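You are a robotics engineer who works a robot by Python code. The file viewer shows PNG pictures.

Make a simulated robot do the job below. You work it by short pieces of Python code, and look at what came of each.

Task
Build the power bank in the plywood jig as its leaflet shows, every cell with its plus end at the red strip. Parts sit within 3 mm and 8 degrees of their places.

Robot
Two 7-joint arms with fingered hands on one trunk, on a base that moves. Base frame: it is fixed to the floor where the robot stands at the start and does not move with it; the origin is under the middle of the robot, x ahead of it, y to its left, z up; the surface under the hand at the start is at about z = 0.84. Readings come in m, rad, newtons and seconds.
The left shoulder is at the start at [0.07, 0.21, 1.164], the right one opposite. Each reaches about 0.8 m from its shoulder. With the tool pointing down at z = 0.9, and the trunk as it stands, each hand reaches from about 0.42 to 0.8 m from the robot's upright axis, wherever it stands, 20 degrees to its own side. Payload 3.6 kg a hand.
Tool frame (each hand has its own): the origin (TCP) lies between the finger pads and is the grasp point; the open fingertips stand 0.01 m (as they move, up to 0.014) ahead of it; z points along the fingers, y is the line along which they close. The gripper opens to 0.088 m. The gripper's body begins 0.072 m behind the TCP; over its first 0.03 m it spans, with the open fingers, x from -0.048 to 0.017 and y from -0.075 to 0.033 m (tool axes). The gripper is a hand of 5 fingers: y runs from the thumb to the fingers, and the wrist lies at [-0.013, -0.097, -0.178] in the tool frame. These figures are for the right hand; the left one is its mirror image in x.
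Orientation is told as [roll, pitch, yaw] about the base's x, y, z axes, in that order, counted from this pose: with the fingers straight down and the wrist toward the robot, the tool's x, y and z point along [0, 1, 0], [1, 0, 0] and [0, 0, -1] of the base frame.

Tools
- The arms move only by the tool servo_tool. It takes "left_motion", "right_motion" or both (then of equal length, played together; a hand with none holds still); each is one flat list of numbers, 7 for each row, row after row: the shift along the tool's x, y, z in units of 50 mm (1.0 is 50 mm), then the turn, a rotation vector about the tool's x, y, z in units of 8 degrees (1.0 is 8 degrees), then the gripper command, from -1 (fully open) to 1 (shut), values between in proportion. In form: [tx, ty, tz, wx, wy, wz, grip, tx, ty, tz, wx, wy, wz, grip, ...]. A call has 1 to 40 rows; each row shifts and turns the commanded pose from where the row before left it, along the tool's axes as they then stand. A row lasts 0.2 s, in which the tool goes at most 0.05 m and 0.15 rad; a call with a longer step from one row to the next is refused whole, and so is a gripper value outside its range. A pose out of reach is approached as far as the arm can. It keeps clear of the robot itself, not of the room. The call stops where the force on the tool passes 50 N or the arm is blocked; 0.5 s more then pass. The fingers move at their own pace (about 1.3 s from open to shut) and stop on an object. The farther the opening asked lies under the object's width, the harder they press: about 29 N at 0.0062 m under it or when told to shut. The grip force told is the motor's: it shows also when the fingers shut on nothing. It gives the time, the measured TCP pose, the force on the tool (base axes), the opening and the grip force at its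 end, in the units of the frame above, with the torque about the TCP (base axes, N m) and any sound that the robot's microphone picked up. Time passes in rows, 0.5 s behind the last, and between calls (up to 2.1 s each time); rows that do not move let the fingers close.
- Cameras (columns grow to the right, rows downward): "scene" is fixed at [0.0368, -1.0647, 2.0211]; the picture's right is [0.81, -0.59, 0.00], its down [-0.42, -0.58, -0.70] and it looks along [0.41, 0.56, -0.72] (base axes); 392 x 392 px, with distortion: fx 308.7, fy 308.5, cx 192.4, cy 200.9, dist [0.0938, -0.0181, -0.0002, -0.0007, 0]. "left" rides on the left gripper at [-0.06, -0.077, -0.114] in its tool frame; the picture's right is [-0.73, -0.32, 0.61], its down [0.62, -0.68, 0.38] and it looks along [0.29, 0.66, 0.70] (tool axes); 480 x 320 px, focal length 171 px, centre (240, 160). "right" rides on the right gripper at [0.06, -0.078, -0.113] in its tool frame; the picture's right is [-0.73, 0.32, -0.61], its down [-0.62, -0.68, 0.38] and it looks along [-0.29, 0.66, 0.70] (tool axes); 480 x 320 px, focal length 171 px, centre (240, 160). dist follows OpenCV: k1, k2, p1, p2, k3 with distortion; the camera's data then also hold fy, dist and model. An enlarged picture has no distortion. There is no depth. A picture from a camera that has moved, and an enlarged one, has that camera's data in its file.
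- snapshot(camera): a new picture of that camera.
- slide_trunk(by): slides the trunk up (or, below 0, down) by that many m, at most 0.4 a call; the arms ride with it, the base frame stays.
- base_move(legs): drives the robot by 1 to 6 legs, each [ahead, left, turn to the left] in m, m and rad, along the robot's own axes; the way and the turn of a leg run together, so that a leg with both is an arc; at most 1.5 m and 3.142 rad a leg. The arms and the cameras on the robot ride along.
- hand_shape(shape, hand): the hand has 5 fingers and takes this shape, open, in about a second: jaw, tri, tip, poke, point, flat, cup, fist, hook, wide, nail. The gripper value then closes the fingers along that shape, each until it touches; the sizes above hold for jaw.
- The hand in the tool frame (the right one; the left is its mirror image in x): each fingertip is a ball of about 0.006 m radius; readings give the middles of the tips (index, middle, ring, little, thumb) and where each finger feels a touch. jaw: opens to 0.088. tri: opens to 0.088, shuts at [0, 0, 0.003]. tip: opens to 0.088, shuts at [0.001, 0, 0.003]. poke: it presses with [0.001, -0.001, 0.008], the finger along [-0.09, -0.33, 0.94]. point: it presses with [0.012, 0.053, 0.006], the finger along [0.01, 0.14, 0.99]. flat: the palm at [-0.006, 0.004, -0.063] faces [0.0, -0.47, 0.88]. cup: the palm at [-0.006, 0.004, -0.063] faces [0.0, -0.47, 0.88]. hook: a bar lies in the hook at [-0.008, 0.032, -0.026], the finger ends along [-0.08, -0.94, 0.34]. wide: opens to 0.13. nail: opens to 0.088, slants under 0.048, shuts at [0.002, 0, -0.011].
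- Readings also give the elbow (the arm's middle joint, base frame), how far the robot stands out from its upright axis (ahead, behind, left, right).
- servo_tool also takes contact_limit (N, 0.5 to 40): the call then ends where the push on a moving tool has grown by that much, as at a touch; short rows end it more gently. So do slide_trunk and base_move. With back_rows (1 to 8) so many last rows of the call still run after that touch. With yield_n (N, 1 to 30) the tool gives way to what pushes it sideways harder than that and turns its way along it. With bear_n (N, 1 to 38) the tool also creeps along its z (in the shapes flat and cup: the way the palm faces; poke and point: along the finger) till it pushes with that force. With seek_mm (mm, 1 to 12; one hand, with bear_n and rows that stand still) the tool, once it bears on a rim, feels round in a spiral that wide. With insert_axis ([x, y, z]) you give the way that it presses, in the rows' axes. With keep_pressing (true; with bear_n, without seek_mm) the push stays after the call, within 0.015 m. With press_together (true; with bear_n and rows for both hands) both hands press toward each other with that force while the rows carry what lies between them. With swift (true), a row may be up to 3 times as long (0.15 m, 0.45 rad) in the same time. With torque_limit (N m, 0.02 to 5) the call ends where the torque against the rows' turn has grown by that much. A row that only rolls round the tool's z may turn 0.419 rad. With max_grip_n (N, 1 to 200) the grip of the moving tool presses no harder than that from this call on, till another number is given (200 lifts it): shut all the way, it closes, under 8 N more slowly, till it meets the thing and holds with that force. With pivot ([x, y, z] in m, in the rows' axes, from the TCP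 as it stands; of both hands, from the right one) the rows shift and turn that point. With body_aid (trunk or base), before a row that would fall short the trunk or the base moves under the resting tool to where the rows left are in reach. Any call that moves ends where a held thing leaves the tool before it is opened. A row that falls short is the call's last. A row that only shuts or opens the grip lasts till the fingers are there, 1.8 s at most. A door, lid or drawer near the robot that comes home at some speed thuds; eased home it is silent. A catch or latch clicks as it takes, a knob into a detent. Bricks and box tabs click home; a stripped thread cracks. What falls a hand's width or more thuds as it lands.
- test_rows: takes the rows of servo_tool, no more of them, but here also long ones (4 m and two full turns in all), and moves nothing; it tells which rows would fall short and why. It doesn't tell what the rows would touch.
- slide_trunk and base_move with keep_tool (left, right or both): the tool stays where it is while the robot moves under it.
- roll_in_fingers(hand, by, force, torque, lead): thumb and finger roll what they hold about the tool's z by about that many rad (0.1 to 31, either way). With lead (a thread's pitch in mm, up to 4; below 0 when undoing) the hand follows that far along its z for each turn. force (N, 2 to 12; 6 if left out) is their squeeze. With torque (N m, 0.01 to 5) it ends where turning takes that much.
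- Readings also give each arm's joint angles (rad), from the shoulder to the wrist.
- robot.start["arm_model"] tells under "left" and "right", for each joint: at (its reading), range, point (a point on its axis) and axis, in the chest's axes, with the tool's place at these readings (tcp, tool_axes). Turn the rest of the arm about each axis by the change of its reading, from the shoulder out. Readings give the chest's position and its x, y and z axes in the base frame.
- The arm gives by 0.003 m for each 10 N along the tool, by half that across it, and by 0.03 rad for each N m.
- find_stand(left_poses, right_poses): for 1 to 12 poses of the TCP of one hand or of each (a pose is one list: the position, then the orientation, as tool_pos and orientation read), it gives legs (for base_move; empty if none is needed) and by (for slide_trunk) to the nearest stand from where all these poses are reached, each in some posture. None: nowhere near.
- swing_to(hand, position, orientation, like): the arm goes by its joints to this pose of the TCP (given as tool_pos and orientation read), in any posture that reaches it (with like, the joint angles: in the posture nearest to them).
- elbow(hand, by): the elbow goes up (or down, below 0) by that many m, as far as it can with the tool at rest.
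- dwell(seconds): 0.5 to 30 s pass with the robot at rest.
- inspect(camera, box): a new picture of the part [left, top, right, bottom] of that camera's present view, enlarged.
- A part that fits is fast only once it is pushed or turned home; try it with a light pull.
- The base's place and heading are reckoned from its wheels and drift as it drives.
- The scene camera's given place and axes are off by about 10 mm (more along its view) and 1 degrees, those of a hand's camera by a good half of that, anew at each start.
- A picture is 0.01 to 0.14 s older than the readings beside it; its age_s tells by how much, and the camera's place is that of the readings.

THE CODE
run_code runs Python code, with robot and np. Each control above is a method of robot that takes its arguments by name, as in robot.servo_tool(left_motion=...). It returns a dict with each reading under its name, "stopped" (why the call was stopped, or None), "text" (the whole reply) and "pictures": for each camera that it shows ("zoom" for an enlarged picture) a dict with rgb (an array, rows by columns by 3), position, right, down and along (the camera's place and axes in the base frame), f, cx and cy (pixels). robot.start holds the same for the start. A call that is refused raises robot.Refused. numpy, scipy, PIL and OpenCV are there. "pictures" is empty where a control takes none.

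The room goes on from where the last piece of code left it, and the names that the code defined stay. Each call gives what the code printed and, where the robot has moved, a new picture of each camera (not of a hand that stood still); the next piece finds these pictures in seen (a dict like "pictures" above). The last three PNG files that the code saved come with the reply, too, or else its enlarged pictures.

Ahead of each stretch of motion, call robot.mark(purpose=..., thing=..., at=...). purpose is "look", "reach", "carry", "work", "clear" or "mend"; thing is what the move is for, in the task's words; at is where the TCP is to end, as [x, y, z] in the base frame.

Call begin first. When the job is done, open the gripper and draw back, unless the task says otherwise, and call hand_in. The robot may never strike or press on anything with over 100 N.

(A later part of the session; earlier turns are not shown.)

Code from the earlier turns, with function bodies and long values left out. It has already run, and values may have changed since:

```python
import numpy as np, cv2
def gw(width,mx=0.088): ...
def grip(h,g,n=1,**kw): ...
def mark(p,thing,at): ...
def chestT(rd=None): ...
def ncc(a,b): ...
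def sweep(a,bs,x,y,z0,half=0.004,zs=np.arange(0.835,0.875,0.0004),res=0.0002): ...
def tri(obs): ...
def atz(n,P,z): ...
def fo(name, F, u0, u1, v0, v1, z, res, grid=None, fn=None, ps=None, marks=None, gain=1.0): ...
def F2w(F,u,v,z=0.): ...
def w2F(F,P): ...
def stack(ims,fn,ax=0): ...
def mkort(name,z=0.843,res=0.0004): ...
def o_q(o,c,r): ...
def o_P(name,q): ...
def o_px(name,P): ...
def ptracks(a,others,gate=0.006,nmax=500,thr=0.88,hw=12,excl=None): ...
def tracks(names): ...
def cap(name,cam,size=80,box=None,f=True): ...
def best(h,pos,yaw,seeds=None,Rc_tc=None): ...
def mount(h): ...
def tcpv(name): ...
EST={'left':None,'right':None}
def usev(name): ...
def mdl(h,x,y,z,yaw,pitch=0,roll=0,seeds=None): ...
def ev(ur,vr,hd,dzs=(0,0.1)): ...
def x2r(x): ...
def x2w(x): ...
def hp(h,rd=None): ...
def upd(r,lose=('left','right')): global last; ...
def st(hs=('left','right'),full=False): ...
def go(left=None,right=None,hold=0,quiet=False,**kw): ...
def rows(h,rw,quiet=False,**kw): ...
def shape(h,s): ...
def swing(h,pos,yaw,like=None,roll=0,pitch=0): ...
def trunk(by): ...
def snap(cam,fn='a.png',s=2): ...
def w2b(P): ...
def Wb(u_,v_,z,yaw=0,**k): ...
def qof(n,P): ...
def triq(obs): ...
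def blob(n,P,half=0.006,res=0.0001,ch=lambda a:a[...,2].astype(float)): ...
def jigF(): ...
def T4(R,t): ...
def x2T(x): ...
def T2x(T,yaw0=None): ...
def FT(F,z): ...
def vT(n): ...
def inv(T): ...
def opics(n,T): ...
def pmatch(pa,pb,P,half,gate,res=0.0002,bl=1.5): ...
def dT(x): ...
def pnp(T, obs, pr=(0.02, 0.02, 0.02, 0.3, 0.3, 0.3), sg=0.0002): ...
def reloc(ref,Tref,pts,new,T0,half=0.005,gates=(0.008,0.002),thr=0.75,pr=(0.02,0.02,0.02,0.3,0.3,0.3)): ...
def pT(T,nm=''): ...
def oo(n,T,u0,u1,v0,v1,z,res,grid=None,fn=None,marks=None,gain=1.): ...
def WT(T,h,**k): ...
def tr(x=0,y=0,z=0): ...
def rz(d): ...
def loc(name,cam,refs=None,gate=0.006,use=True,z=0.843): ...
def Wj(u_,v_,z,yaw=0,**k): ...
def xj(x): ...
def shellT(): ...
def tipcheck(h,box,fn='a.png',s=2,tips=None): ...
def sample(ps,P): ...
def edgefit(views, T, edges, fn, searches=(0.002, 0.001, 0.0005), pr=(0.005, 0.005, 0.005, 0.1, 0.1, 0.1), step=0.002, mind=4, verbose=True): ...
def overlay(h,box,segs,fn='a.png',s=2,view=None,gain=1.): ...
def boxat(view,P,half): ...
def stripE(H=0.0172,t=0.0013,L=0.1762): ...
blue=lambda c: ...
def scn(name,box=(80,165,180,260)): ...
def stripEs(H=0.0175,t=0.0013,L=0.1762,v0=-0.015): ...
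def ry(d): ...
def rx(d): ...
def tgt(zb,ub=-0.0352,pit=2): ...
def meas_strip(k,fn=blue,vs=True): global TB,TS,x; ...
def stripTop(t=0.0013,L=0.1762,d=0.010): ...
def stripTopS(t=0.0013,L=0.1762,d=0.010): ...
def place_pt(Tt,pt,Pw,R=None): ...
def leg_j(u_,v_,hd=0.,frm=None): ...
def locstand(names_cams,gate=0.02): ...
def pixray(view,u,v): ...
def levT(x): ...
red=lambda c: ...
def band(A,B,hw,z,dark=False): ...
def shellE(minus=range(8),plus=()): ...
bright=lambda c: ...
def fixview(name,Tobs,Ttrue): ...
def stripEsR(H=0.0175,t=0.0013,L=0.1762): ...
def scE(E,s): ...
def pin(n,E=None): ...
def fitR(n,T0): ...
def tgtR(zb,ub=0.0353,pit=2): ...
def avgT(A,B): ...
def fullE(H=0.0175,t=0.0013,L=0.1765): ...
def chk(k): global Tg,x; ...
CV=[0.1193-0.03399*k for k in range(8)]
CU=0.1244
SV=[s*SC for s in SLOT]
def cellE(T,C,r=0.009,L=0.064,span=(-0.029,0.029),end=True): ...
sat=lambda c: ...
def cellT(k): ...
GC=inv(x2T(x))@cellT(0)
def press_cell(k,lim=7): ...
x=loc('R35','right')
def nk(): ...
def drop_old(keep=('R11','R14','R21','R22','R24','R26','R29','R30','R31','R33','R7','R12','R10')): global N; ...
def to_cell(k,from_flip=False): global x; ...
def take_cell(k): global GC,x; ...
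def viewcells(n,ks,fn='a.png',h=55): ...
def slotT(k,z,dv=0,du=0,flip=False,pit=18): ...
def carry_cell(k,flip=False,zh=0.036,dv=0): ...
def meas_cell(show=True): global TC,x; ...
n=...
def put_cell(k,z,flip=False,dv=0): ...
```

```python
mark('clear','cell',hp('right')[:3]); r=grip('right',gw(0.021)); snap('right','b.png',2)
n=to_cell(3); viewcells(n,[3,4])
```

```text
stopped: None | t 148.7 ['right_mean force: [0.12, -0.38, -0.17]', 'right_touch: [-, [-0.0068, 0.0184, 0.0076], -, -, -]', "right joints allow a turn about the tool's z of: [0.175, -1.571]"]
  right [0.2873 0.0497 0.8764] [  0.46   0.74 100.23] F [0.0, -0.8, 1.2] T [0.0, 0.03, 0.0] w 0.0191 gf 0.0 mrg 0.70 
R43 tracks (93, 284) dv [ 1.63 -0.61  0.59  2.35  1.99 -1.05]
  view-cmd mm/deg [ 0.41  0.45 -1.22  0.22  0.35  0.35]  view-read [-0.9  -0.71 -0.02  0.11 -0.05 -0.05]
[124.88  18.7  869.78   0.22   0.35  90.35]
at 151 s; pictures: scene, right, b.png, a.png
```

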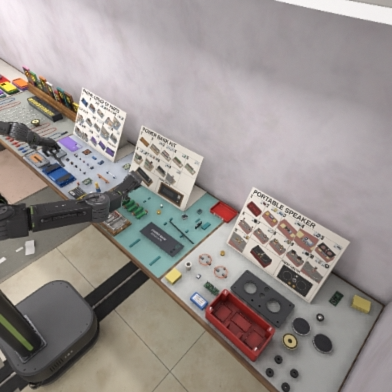

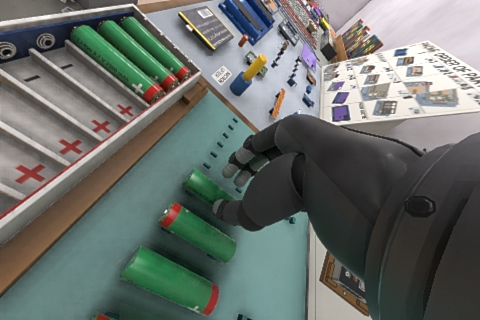

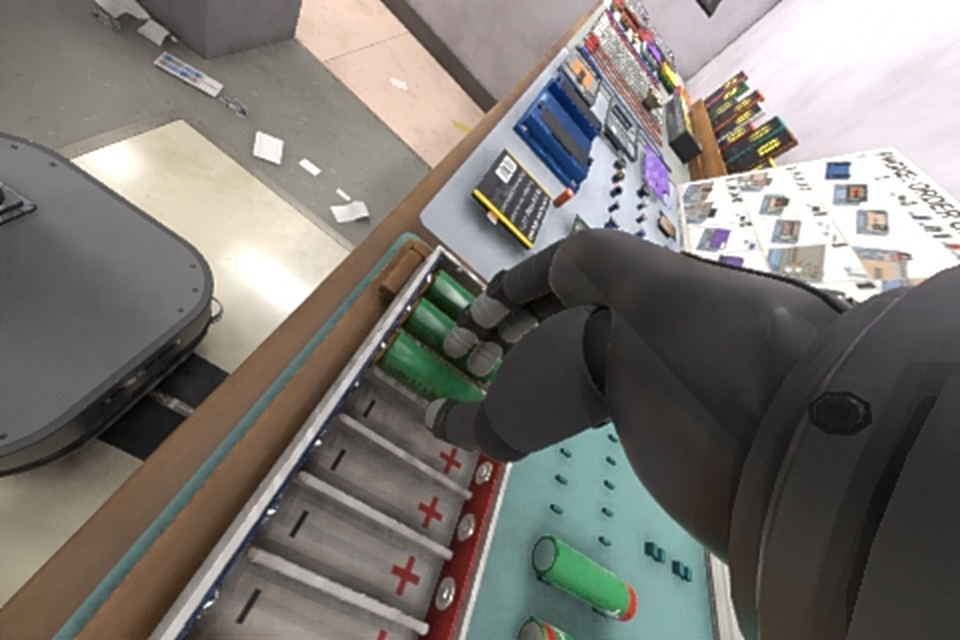

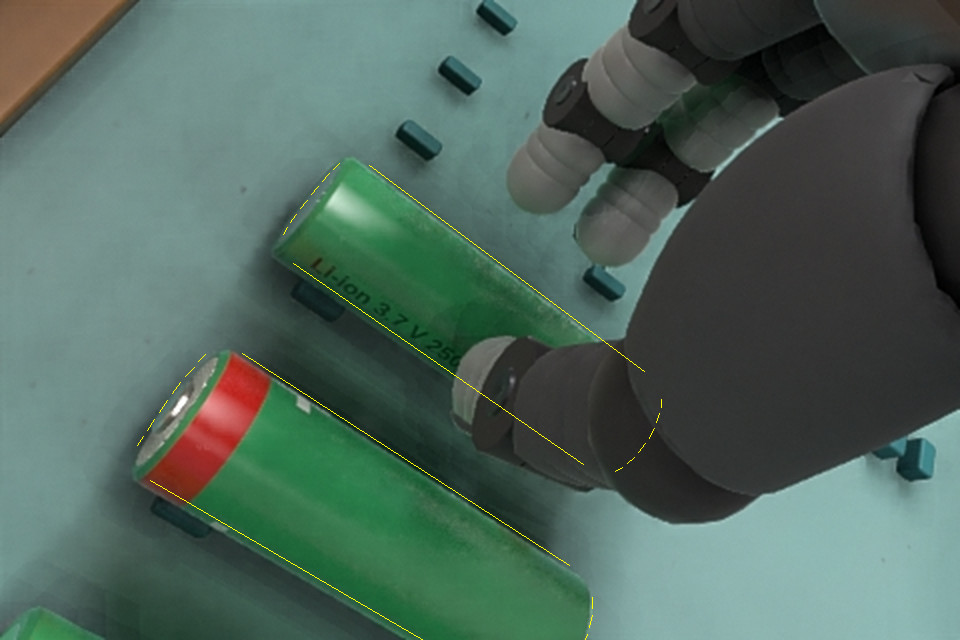

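```python
n=take_cell(3)
pT(GC,'GC')
if carry_cell(3,zh=0.034): n=meas_cell()
```

```text
None None
0.0133 10.5 [[0.0079, 0.0076, 0.0038], [-0.0076, 0.008, 0.0038], None, None, [0.0009, -0.0092, 0.0029]]
R44 tracks (82, 247) dv [ 1.45 -1.45 -0.02  1.63  1.21 -1.52]
  view-cmd mm/deg [ 1.1  -0.34 -0.3   0.13  0.02 -0.03]  view-read [ 1.1  -0.34 -0.3   0.13  0.02 -0.03]
[124.4   17.5  853.8   -0.1    0.08  89.84]
GC [ 0.  -0.2  5.5] rpy [-179.92   -0.1   179.84]
stopped: None | t 156.3 ['right_touch: [[0.0076, 0.0075, 0.0044], [-0.007, 0.0087, 0.0044], -, -, [-0.0005, -0.0096, 0.0034]]', "right joints allow a turn about the tool's z of: [0.175, -1.571]"]
  right [0.294  0.0282 0.8867] [  0.17  -0.11 100.46] F [-0.1, -0.3, -0.7] T [0.0, -0.01, 0.04] w 0.0133 gf 10.5 mrg 0.70 
  err mm/deg right [ 0.82 -0.8  -0.47 -0.09 -0.2   0.15]
R45 tracks (75, 170) dv [ 1.18 -0.74  0.14  2.6   1.85 -1.71]
  view-cmd mm/deg [ 0.75 -1.14 -0.77  0.   -0.43 -0.  ]  view-read [-0.07 -0.34 -0.3   0.09 -0.23 -0.15]
cell by grip [ 0.5 28.8 33.2] rpy [0.43 0.   0.  ]
edges-grip [ 1.5 -0.6  0. ] rpy [-0.   -0.14 -0.  ]
at 156 s; pictures: scene, right, a.png
```

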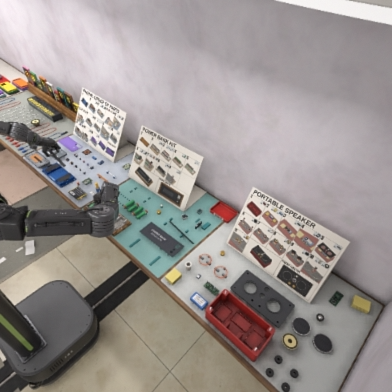

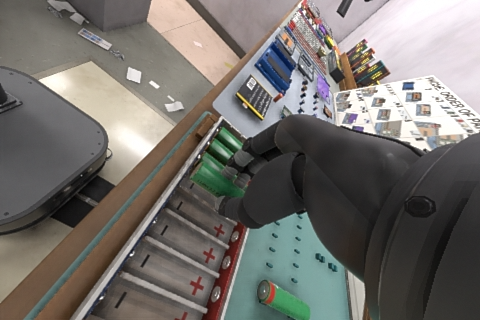

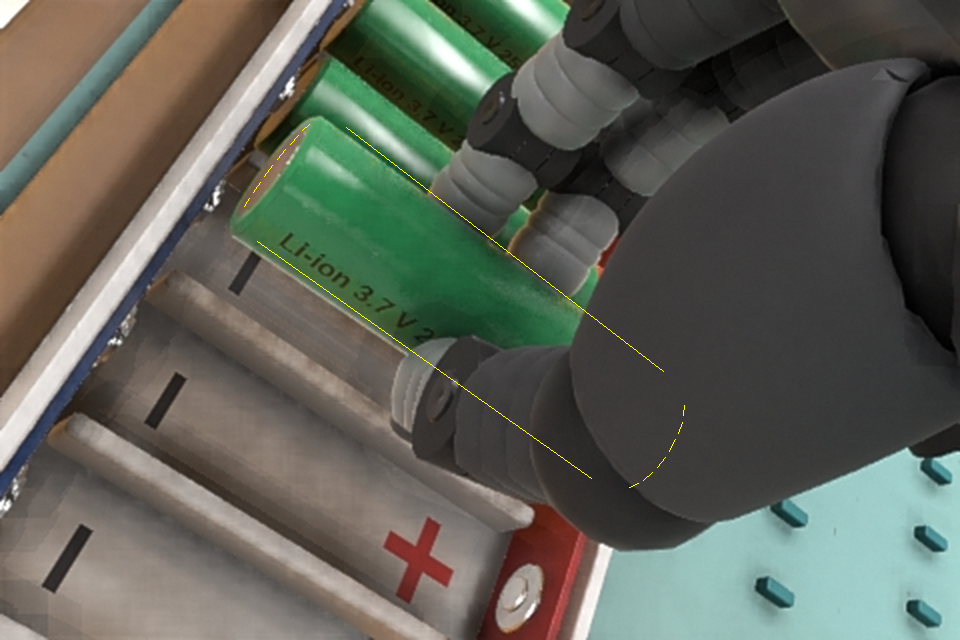

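```python
GC=GC@tr(-0.0009,0,0)
r=put_cell(3,0.0255)
if not r['stopped']:
    mark('clear','cell',hp('right')[:3]); r=grip('right',gw(0.021)); snap('right','b.png',2)
    n=to_cell(4); viewcells(n,[4,5])
```

```text
stopped: None | t 157.9 ['right_touch: [[0.0084, 0.0076, 0.0038], [-0.0066, 0.0091, 0.0043], -, -, [0.0, -0.0099, 0.003]]', "right joints allow a turn about the tool's z of: [0.175, -1.571]"]
  right [0.2929 0.0298 0.8772] [  0.23   0.46 100.35] F [0.1, 0.3, 0.3] T [-0.01, 0.02, 0.01] w 0.0133 gf 10.2 mrg 0.71 
  err mm/deg right [-1.06  0.68 -1.47 -0.03  0.37  0.04]
stopped: None | t 159.4 ['right_mean force: [-0.23, -0.06, -0.25]', "right joints allow a turn about the tool's z of: [0.175, -1.571]"]
  right [0.2932 0.0299 0.8775] [  0.23   0.46 100.35] F [-0.6, -0.1, 0.7] T [-0.02, -0.03, -0.01] w 0.0205 gf 0.1 mrg 0.71 
R46 tracks (90, 231) dv [0.83 0.07 0.38 1.49 0.56 0.58]
  view-cmd mm/deg [ 0.23 -0.6   0.05  0.11  0.24  0.06]  view-read [-0.12  0.28  0.35 -0.01 -0.1   0.01]
[124.51 -16.3  871.05   0.11   0.24  90.06]
at 161 s; pictures: scene, right, b.png, a.png
```

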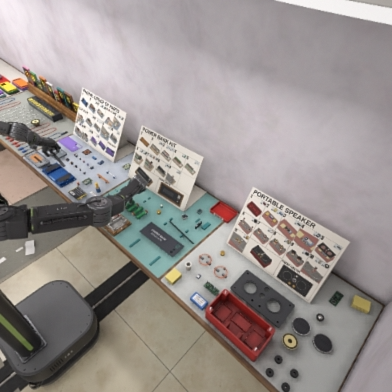

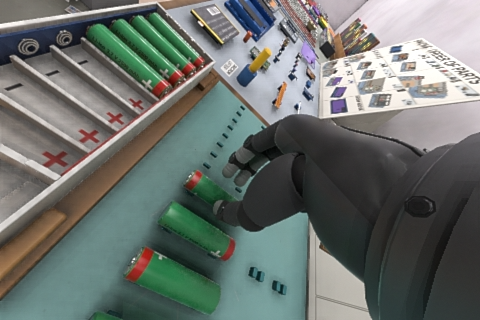

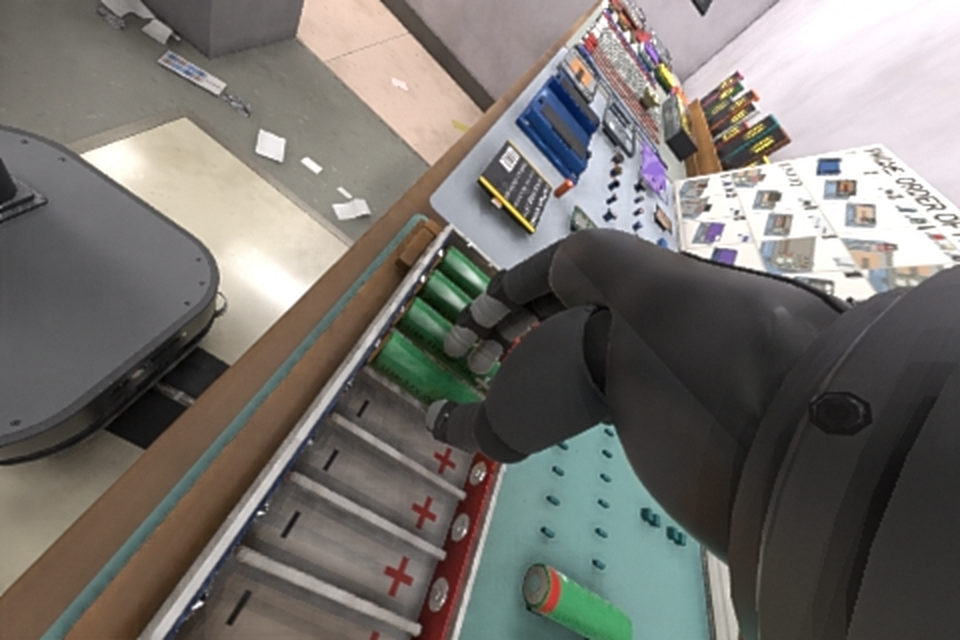

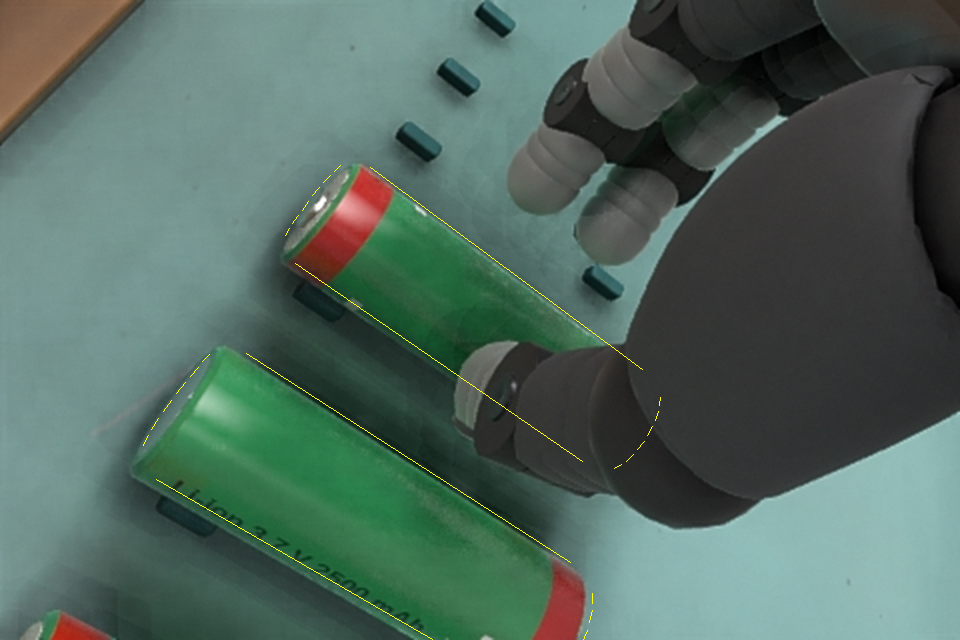

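```python
n=take_cell(4)
pT(GC,'GC')
if carry_cell(4,flip=True,zh=0.035): n=meas_cell()
```

```text
None [None, None, None, None, [0.0004, -0.0114, 0.0037]]
0.0133 10.6 [[0.0078, 0.0083, 0.0025], [-0.0064, 0.0078, 0.0028], None, None, [0.0003, -0.0102, 0.0019]]
R47 tracks (100, 198) dv [-0.31 -0.67  0.29  1.62  0.95  0.28]
  view-cmd mm/deg [-0.58 -0.12  0.04  0.   -0.08 -0.03]  view-read [-0.58 -0.12  0.04  0.   -0.08 -0.03]
[125.6  -14.81 852.94   0.12   0.26  90.02]
GC [ 1.2 -1.8  4.6] rpy [-179.74    0.12 -179.98]
rows 27 every row is in reach
right fingertips at the last pose, as now bent (base frame): [[0.321, 0.003, 0.88], [0.306, 0.0, 0.88], [0.293, -0.005, 0.941], [0.283, -0.008, 0.945], [0.308, 0.026, 0.89]]
stopped: None | t 172.0 ['right_touch: [[0.008, 0.0081, 0.0033], [-0.0075, 0.0077, 0.0029], -, -, [0.0004, -0.01, 0.0019]]', "right joints allow a turn about the tool's z of: [0.698, -6.283]"]
  right [0.2932 0.0022 0.8877] [ -0.11  18.68 -79.62] F [-0.8, -0.3, 0.1] T [0.0, -0.03, 0.0] w 0.0124 gf 10.4 mrg 0.07 
  err mm/deg right [-3.47 -1.2   1.18  0.15  0.42  0.02]
R48 tracks (48, 71) dv [ 0.85  0.38 -0.43  0.58 -0.11 -1.79]
  view-cmd mm/deg [-2.72 -0.72  0.46  0.05  0.26 -0.04]  view-read [ 0.76  0.48 -0.72 -0.09 -0.16 -0.05]
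cell by grip [-2.8  7.4 35.5] rpy [-18.26   0.05 179.95]
edges-grip [0.5 1.7 0. ] rpy [0.16 3.65 5.12]
at 172 s; pictures: scene, right, a.png
```

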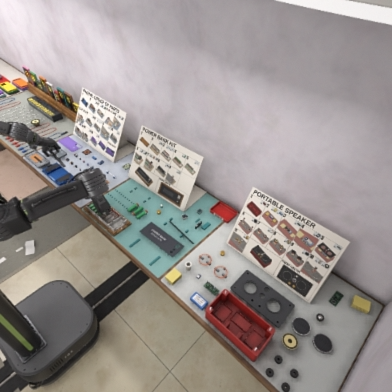

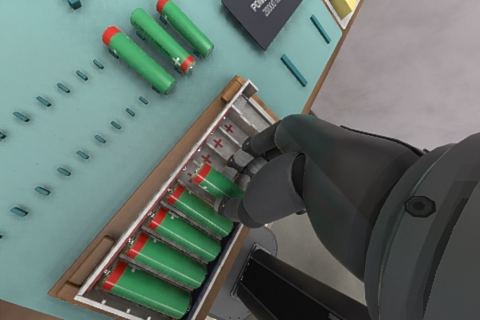

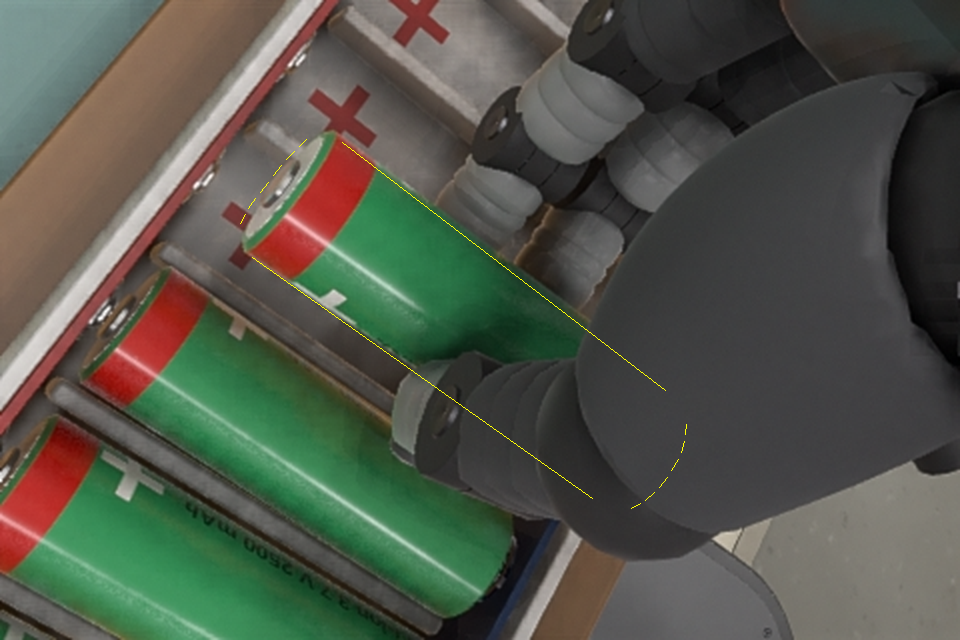

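```python
GC=tr(0,0.0007,0)@GC
r=put_cell(4,0.0245,flip=True)
n=meas_cell()
```

```text
stopped: None | t 174.3 ['right_touch: [[0.0082, 0.0079, 0.0036], [-0.0061, 0.0084, 0.0026], -, -, [0.0005, -0.0107, 0.0023]]', "right joints allow a turn about the tool's z of: [0.873, -6.283]"]
  right [0.2966 0.0034 0.8773] [ -0.11  18.68 -79.62] F [0.8, -0.5, -0.9] T [0.0, 0.0, 0.0] w 0.0124 gf 10.1 mrg 0.08 
  err mm/deg right [ 0.15 -0.64  1.06  0.15  0.42  0.02]
R49 tracks (120, 184) dv [ 0.64 -0.62  0.42 -2.16 -0.13 -1.95]
  view-cmd mm/deg [ 0.52  0.06  0.25  0.06  0.3  -0.03]  view-read [ 0.37  0.7  -0.81 -0.08 -0.12 -0.04]
cell by grip [ 0.5  7.5 24.8] rpy [-18.3    0.06 179.96]
edges-grip [0.8 0.9 0. ] rpy [0.14 3.4  4.87]
at 174 s; pictures: scene, right, a.png
```

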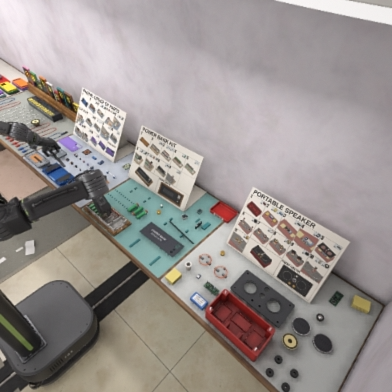

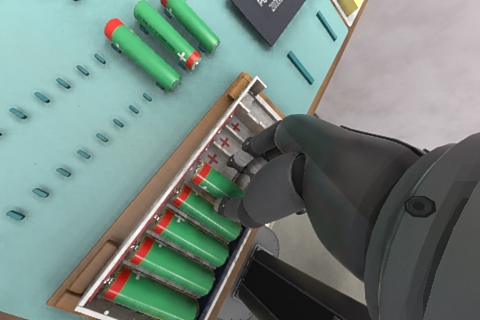

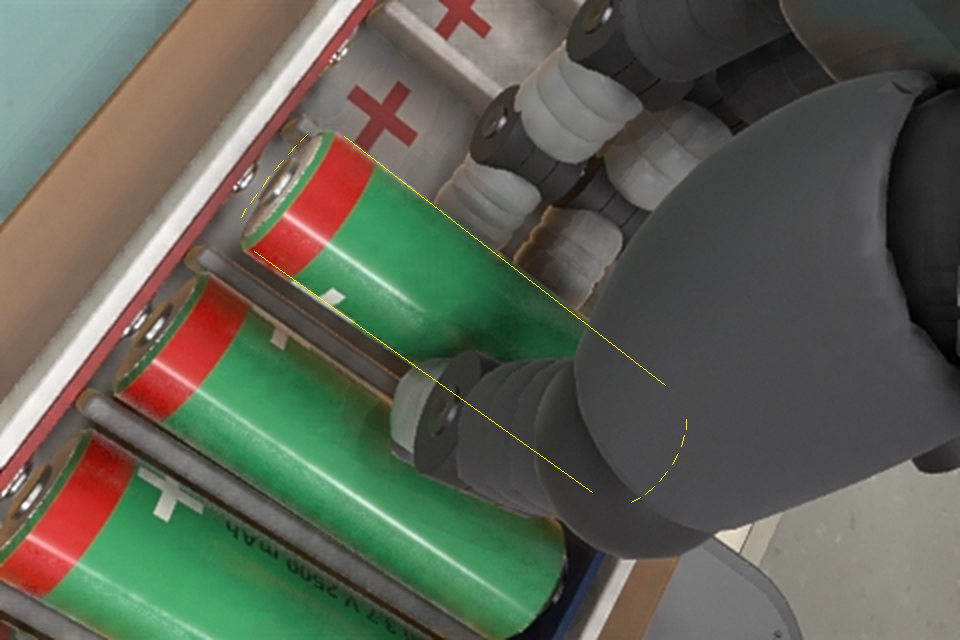

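```python
mark('clear','cell',hp('right')[:3]); r=grip('right',gw(0.021)); snap('right','b.png',2)
n=to_cell(5,from_flip=True); viewcells(n,[5,6])
```

```text
stopped: None | t 176.0 ['right_mean force: [-0.1, 0.22, -0.25]', "right joints allow a turn about the tool's z of: [0.873, -6.283]"]
  right [0.2969 0.0036 0.8768] [ -0.11  18.68 -79.62] F [-0.5, -0.1, 0.0] T [-0.01, 0.0, 0.05] w 0.0213 gf 0.1 mrg 0.08 
R50 tracks (72, 87) dv [0.78 0.13 1.31 1.89 1.45 0.41]
  view-cmd mm/deg [ 2.26 -0.63 -0.15 -0.07 -0.11 -0.18]  view-read [ 0.41  0.39 -0.75 -0.02 -0.05 -0.11]
[126.51 -50.68 870.85  -0.07  -0.11  89.82]
at 182 s; pictures: scene, right, b.png, a.png
```

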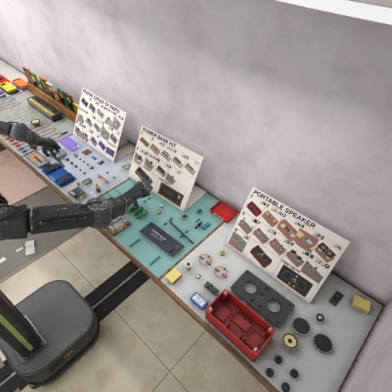

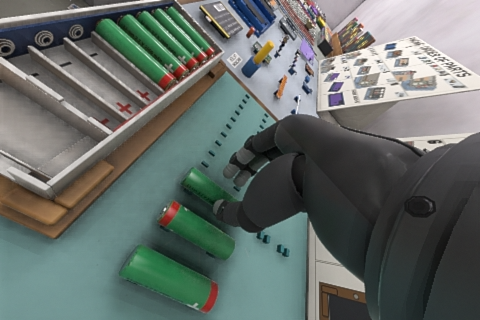

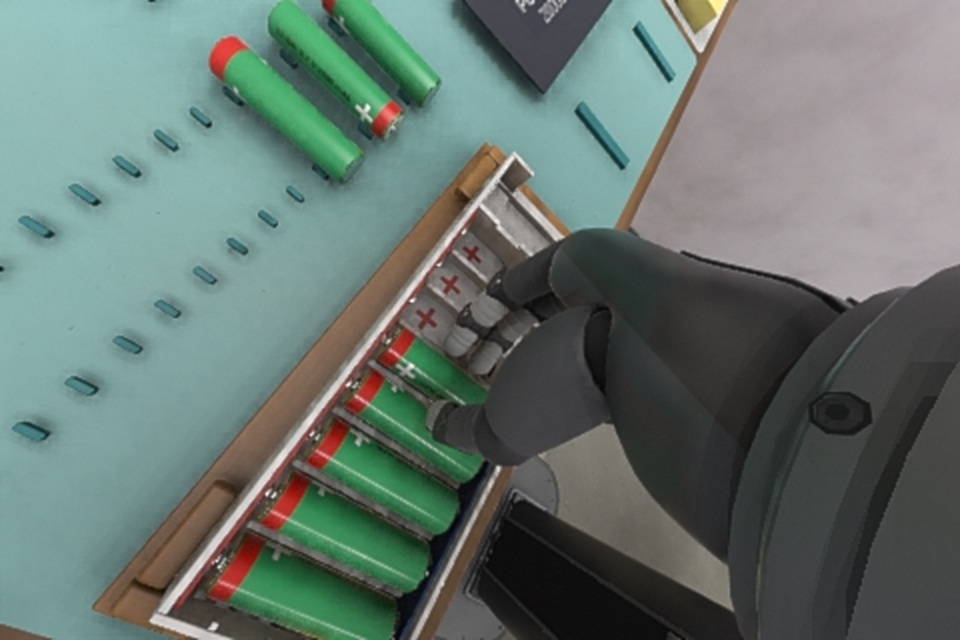

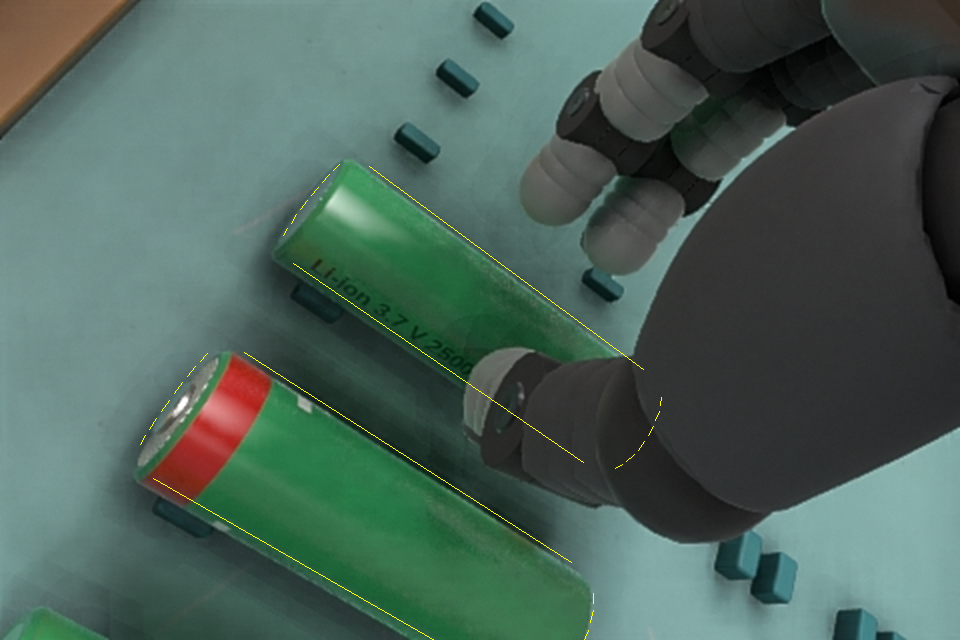

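```python
n=take_cell(5)
pT(GC,'GC')
if carry_cell(5,zh=0.034): n=meas_cell()
```

```text
None None
0.0137 9.6 [[0.0086, 0.008, 0.0038], [-0.0072, 0.0082, 0.0037], None, None, [-0.0002, -0.0105, 0.0032]]
R51 tracks (72, 119) dv [ 2.36 -1.51 -0.37  1.32  0.8   2.15]
  view-cmd mm/deg [ 0.08 -0.17  0.56  0.05  0.   -0.08]  view-read [ 0.08 -0.17  0.56  0.05  0.   -0.08]
[123.56 -50.52 853.46  -0.01   0.    90.31]
GC [-0.8 -0.1  5.2] rpy [-180.     -0.01 -179.69]
stopped: None | t 187.2 ['right_touch: [[0.0082, 0.0086, 0.0042], [-0.0069, 0.0082, 0.0039], -, -, [-0.0004, -0.0104, 0.0033]]', "right joints allow a turn about the tool's z of: [0.349, -1.745]"]
  right [ 0.2998 -0.014   0.8866] [  0.46  -0.11 100.52] F [-0.1, 0.3, -1.0] T [-0.01, 0.0, 0.0] w 0.0132 gf 9.9 mrg 0.67 
  err mm/deg right [-0.69  1.32 -0.24  0.11 -0.12 -0.26]
R52 tracks (19, 28) dv [ 0.37 -0.63  0.31  0.67  0.53 -0.21]
  view-cmd mm/deg [-0.47  1.04  0.43  0.15 -0.1  -0.32]  view-read [ 0.22 -0.29  0.67  0.04  0.02 -0.06]
cell by grip [ -0.3 -13.8  34.4] rpy [ 0.1   0.15 -0.32]
edges-grip [ 1.9 -1.8  0. ] rpy [-0.    0.02 -1.2 ]
at 187 s; pictures: scene, right, a.png
```

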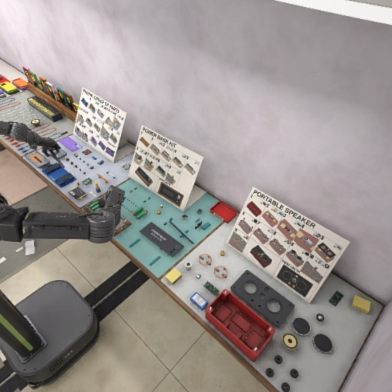

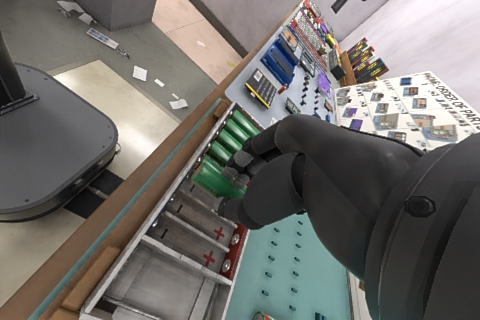

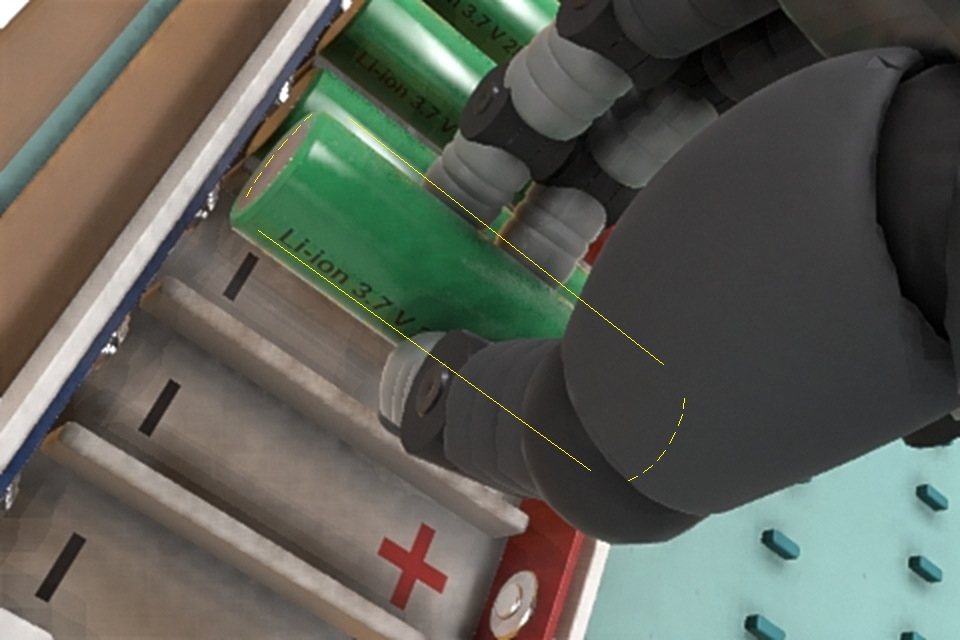

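```python
GC=tr(0.0003,-0.001,0.0005)@GC
r=put_cell(5,0.025)
if not r['stopped']:
    mark('clear','cell',hp('right')[:3]); r=grip('right',gw(0.021)); snap('right','b.png',2)
    n=to_cell(6); viewcells(n,[6,7])
```

```text
stopped: None | t 188.8 ['right_touch: [[0.0077, 0.0076, 0.0035], [-0.0072, 0.0083, 0.004], -, -, [-0.0002, -0.0107, 0.0023]]', "right joints allow a turn about the tool's z of: [0.349, -2.094]"]
  right [ 0.2992 -0.0148  0.8776] [  0.34   0.17 100.86] F [-0.2, 0.3, -0.3] T [0.03, -0.03, -0.03] w 0.0132 gf 10.2 mrg 0.68 
  err mm/deg right [-1.37 -0.49 -0.74 -0.01  0.17  0.09]
stopped: None | t 191.0 ['right_mean force: [0.08, -0.39, 0.4]', 'right_touch: [[0.0044, 0.0174, 0.0098], [-0.0076, 0.0184, 0.0097], -, -, -]', "right joints allow a turn about the tool's z of: [0.349, -1.745]"]
  right [ 0.2996 -0.0153  0.8781] [  0.34   0.17 100.86] F [-0.1, -1.0, 1.6] T [0.01, -0.04, 0.03] w 0.0207 gf 0.0 mrg 0.68 
R53 tracks (66, 102) dv [ 2.24 -1.65 -0.11 -0.53  0.05 -1.61]
  view-cmd mm/deg [ 1.44 -0.47 -1.56  0.03  0.19 -0.02]  view-read [ 0.75 -0.71 -0.06  0.09  0.01 -0.01]
[125.74 -84.37 869.44   0.03   0.19  89.98]
at 193 s; pictures: scene, right, b.png, a.png
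```

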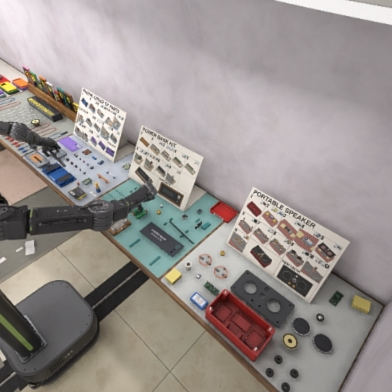

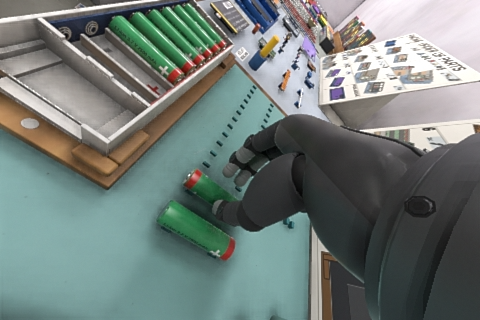

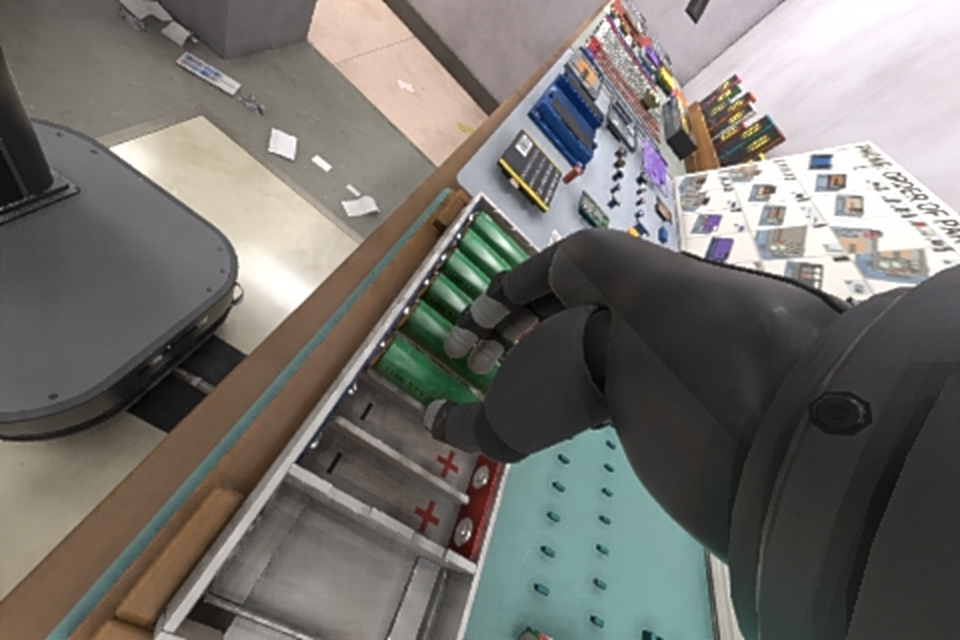

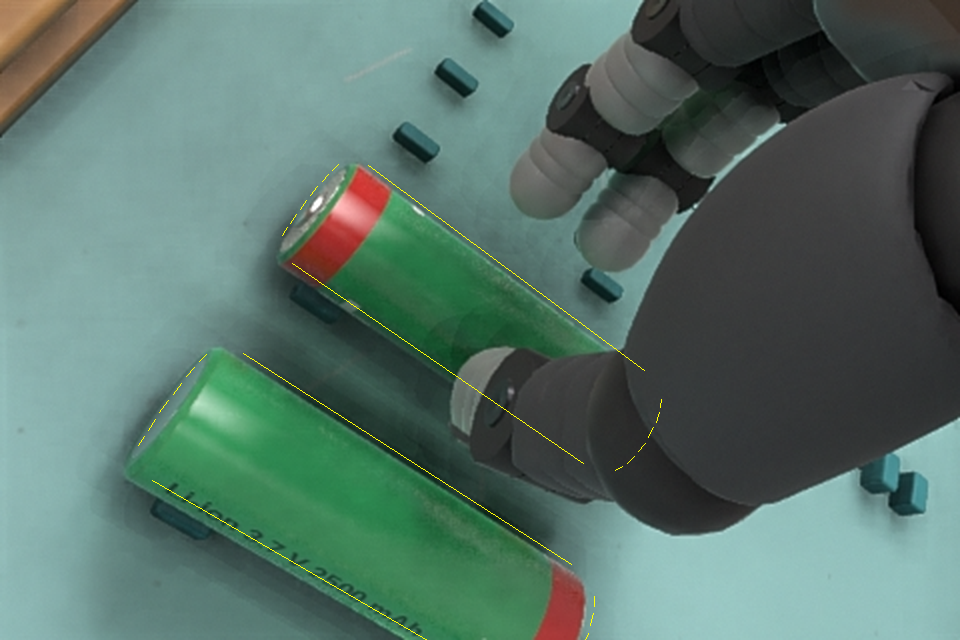

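```python
n=take_cell(6)
pT(GC,'GC')
if carry_cell(6,flip=True,zh=0.037): n=meas_cell()
```

```text
None [None, None, None, None, [-0.0003, -0.0126, 0.0037]]
0.0132 9.9 [[0.0071, 0.0072, 0.0047], [-0.0063, 0.0076, 0.004], None, None, [0.0, -0.0109, 0.0035]]
R54 tracks (88, 150) dv [ 1.45 -0.57 -0.44 -0.03 -0.   -0.51]
  view-cmd mm/deg [ 0.4  -0.55  0.31  0.15  0.06 -0.03]  view-read [ 0.4  -0.55  0.31  0.15  0.06 -0.03]
[124.99 -83.24 855.41   0.1    0.23  89.96]
GC [ 0.6 -1.4  7.1] rpy [-179.77    0.1   179.96]
rows 26 every row is in reach
right fingertips at the last pose, as now bent (base frame): [[0.33, -0.039, 0.885], [0.316, -0.042, 0.885], [0.303, -0.048, 0.943], [0.295, -0.051, 0.948], [0.318, -0.018, 0.894]]
stopped: None | t 202.0 ['right_touch: [[0.0073, 0.0066, 0.0025], [-0.007, 0.0076, 0.0045], -, -, [0.0004, -0.0109, 0.0029]]', "right joints allow a turn about the tool's z of: [0.873, -6.283]"]
  right [ 0.304  -0.0415  0.8907] [ -0.52  18.28 -79.68] F [-0.3, -0.3, -1.5] T [0.01, 0.0, 0.02] w 0.0137 gf 10.0 mrg 0.13 
  err mm/deg right [-1.44 -0.61 -0.31 -0.22  0.05  0.02]
R55 tracks (51, 86) dv [ 0.91 -0.75  0.62 -1.01 -0.8  -2.1 ]
  view-cmd mm/deg [-1.74 -0.57 -0.13  0.01  0.06  0.  ]  view-read [-0.3   0.03  0.18  0.23  0.   -0.01]
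cell by grip [ -1.8 -37.6  36.9] rpy [ -18.06    0.01 -180.  ]
edges-grip [ 0.6 -0.7  0. ] rpy [0.07 2.78 2.77]
at 202 s; pictures: scene, right, a.png
```

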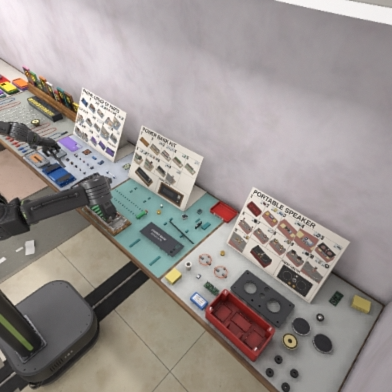

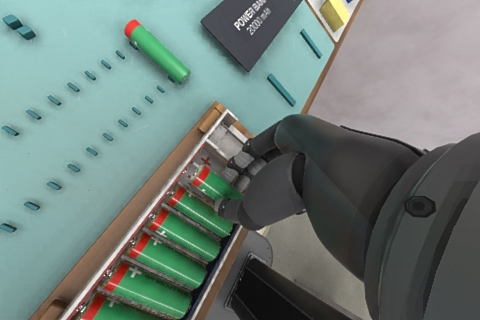

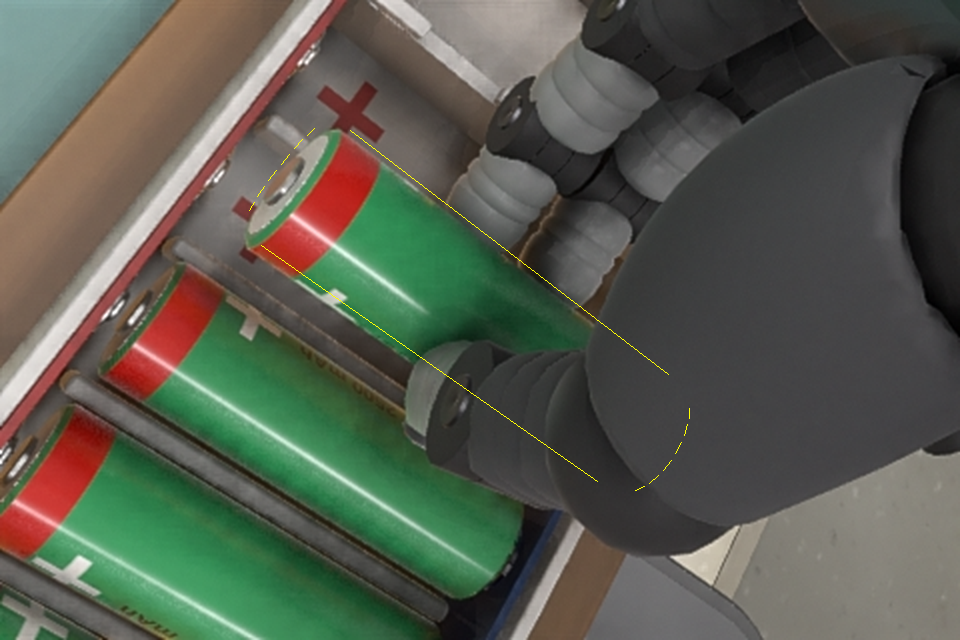

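```python
GC=tr(0,-0.0006,0.0006)@GC
r=put_cell(6,0.024,flip=True)
if not r['stopped']:
    mark('clear','cell',hp('right')[:3]); r=grip('right',gw(0.021)); snap('right','b.png',2)
```

```text
stopped: None | t 203.6 ['right_touch: [[0.0069, 0.0061, 0.0032], [-0.0069, 0.0058, 0.0041], -, -, [0.0003, -0.0107, 0.0031]]', "right joints allow a turn about the tool's z of: [0.873, -6.283]"]
  right [ 0.3056 -0.0418  0.8793] [ -0.4   18.33 -79.62] F [-1.3, 1.1, 1.4] T [-0.11, 0.03, -0.03] w 0.0136 gf 10.5 mrg 0.14 
  err mm/deg right [ 0.09 -0.1   0.91 -0.1   0.11  0.08]
stopped: None | t 205.1 ['right_mean force: [-0.32, 2.2, 3.0]', 'right_touch: [-, [-0.0076, 0.0297, -0.004], -, -, -]', "right joints allow a turn about the tool's z of: [0.873, -6.283]"]
  right [ 0.3061 -0.0395  0.8777] [ -0.23  18.28 -79.56] F [0.4, 3.4, 3.7] T [-0.08, -0.03, 0.0] w 0.0184 gf 0.0 mrg 0.14
at 205 s; pictures: scene, right, b.png
```

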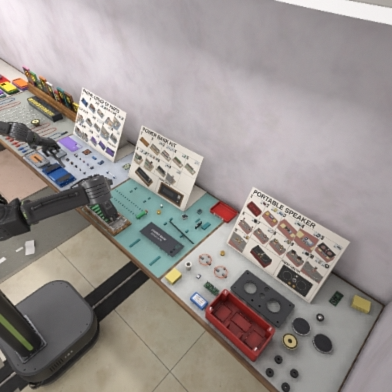

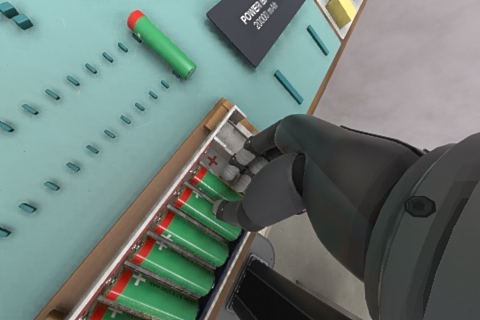

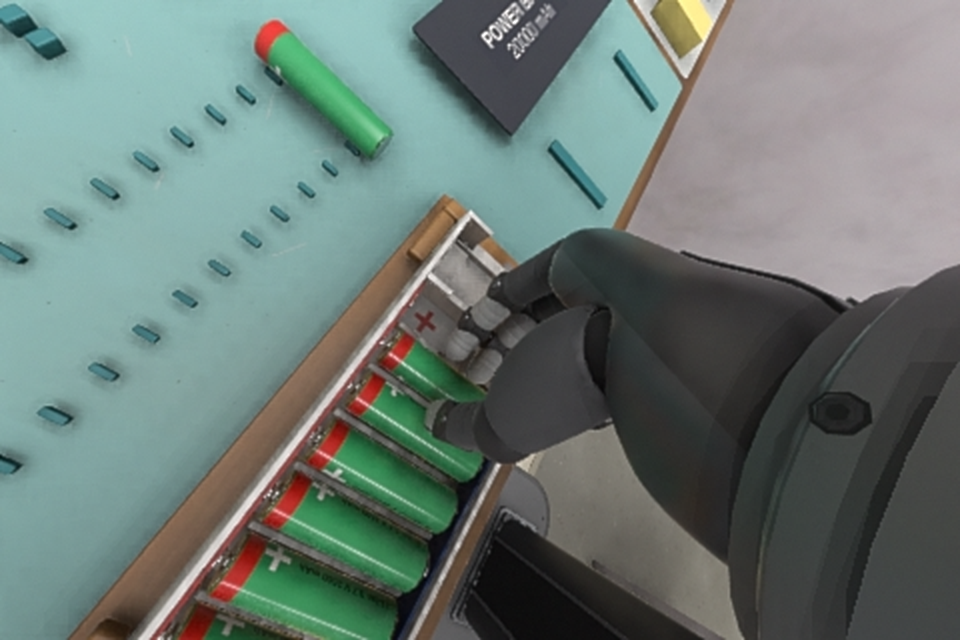

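```python
n=to_cell(7,from_flip=True); viewcells(n,[7])
```

```text
R56 tracks (69, 115) dv [ 0.38 -0.79  0.53 -0.15  1.67 -0.08]
  view-cmd mm/deg [ 1.99 -0.95  0.38  0.24 -0.16  0.06]  view-read [ 0.58 -1.59 -0.52  0.07 -0.1   0.07]
[ 126.18 -118.93  871.38    0.24   -0.16   90.06]
at 211 s; pictures: scene, right, a.png
```

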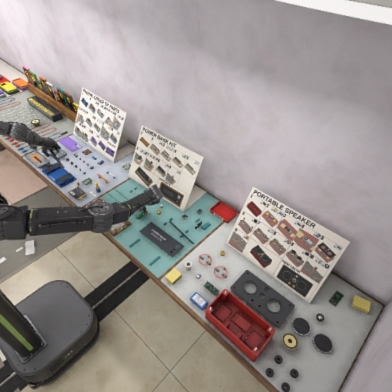

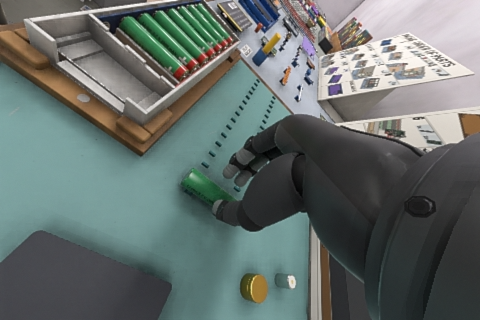

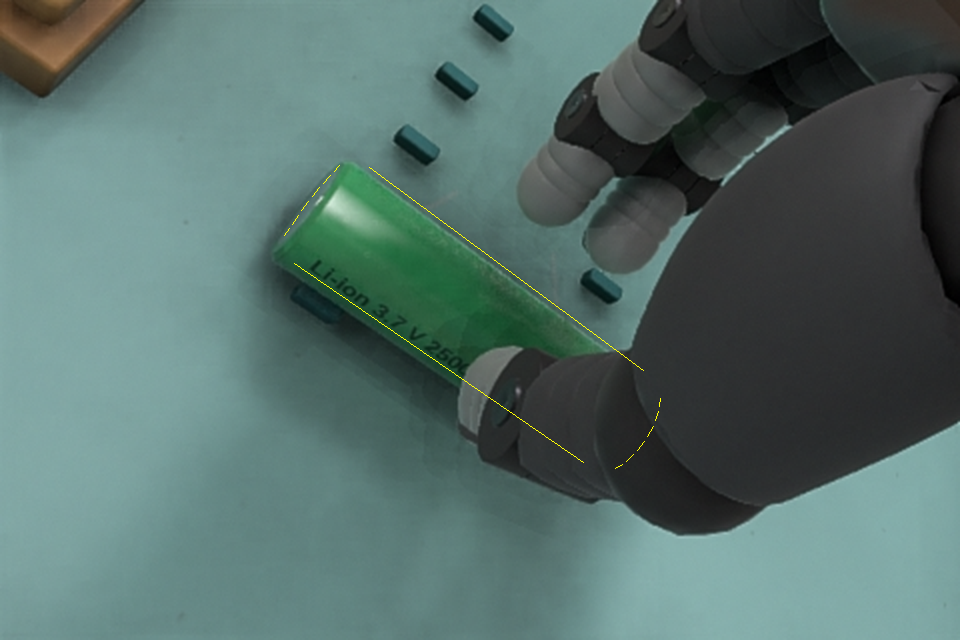

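```python
EST['right']=x
r=go(right=[Wj(CU,CV[7]+0.0005,0.8542,90,v=0.007)],contact_limit=4,quiet=True); print(r['stopped'],r.get('right_touch'))
r=rows('right',[[0,-0.0005/0.05,0,0,0,0,0.9],[0,0,0,0,0,0,0.9]],quiet=True); print(r['right_width'],r['right_finger_force'],r.get('right_touch'))
n='R%d'%nk(); x=loc(n,'right'); print(xj(x)); GC=inv(x2T(x))@cellT(7); pT(GC,'GC')
if carry_cell(7,zh=0.038,dv=0.0008): n=meas_cell()
```

```text
None None
0.0136 9.8 [[0.0084, 0.0066, 0.0045], [-0.0076, 0.0073, 0.0029], None, None, [-0.0002, -0.0111, 0.0033]]
R57 tracks (61, 120) dv [ 1.89 -0.05 -1.51 -0.36  0.87  0.33]
  view-cmd mm/deg [-0.4  -0.59 -0.03  0.08  0.07 -0.11]  view-read [-0.4  -0.59 -0.03  0.08  0.07 -0.11]
[ 124.84 -117.95  854.27   -0.43    0.01   90.  ]
GC [ 0.5 -0.7  6. ] rpy [-179.99   -0.43 -180.  ]
stopped: None | t 216.1 ['right_touch: [[0.0081, 0.0076, 0.0043], [-0.0071, 0.0079, 0.003], -, -, [-0.0007, -0.0102, 0.0033]]', "right joints allow a turn about the tool's z of: [0.349, -2.094]"]
  right [ 0.3095 -0.0578  0.8916] [  0.23   0.11 100.58] F [-0.4, -0.2, -0.2] T [0.02, -0.01, 0.01] w 0.0133 gf 10.7 mrg 0.62 
  err mm/deg right [-0.13  0.06 -0.05  0.3   0.1   0.11]
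R58 tracks (18, 24) dv [-0.04 -0.89  0.05 -0.34 -0.24  0.02]
  view-cmd mm/deg [-0.14 -0.31 -0.57  0.21  0.08 -0.02]  view-read [-0.01 -0.37 -0.52 -0.09 -0.02 -0.13]
cell by grip [ -0.2 -59.2  37.4] rpy [-0.08  0.21 -0.02]
edges-grip [ 1.5 -1.4  0. ] rpy [0.   0.52 0.29]
at 216 s; pictures: scene, right, a.png
```

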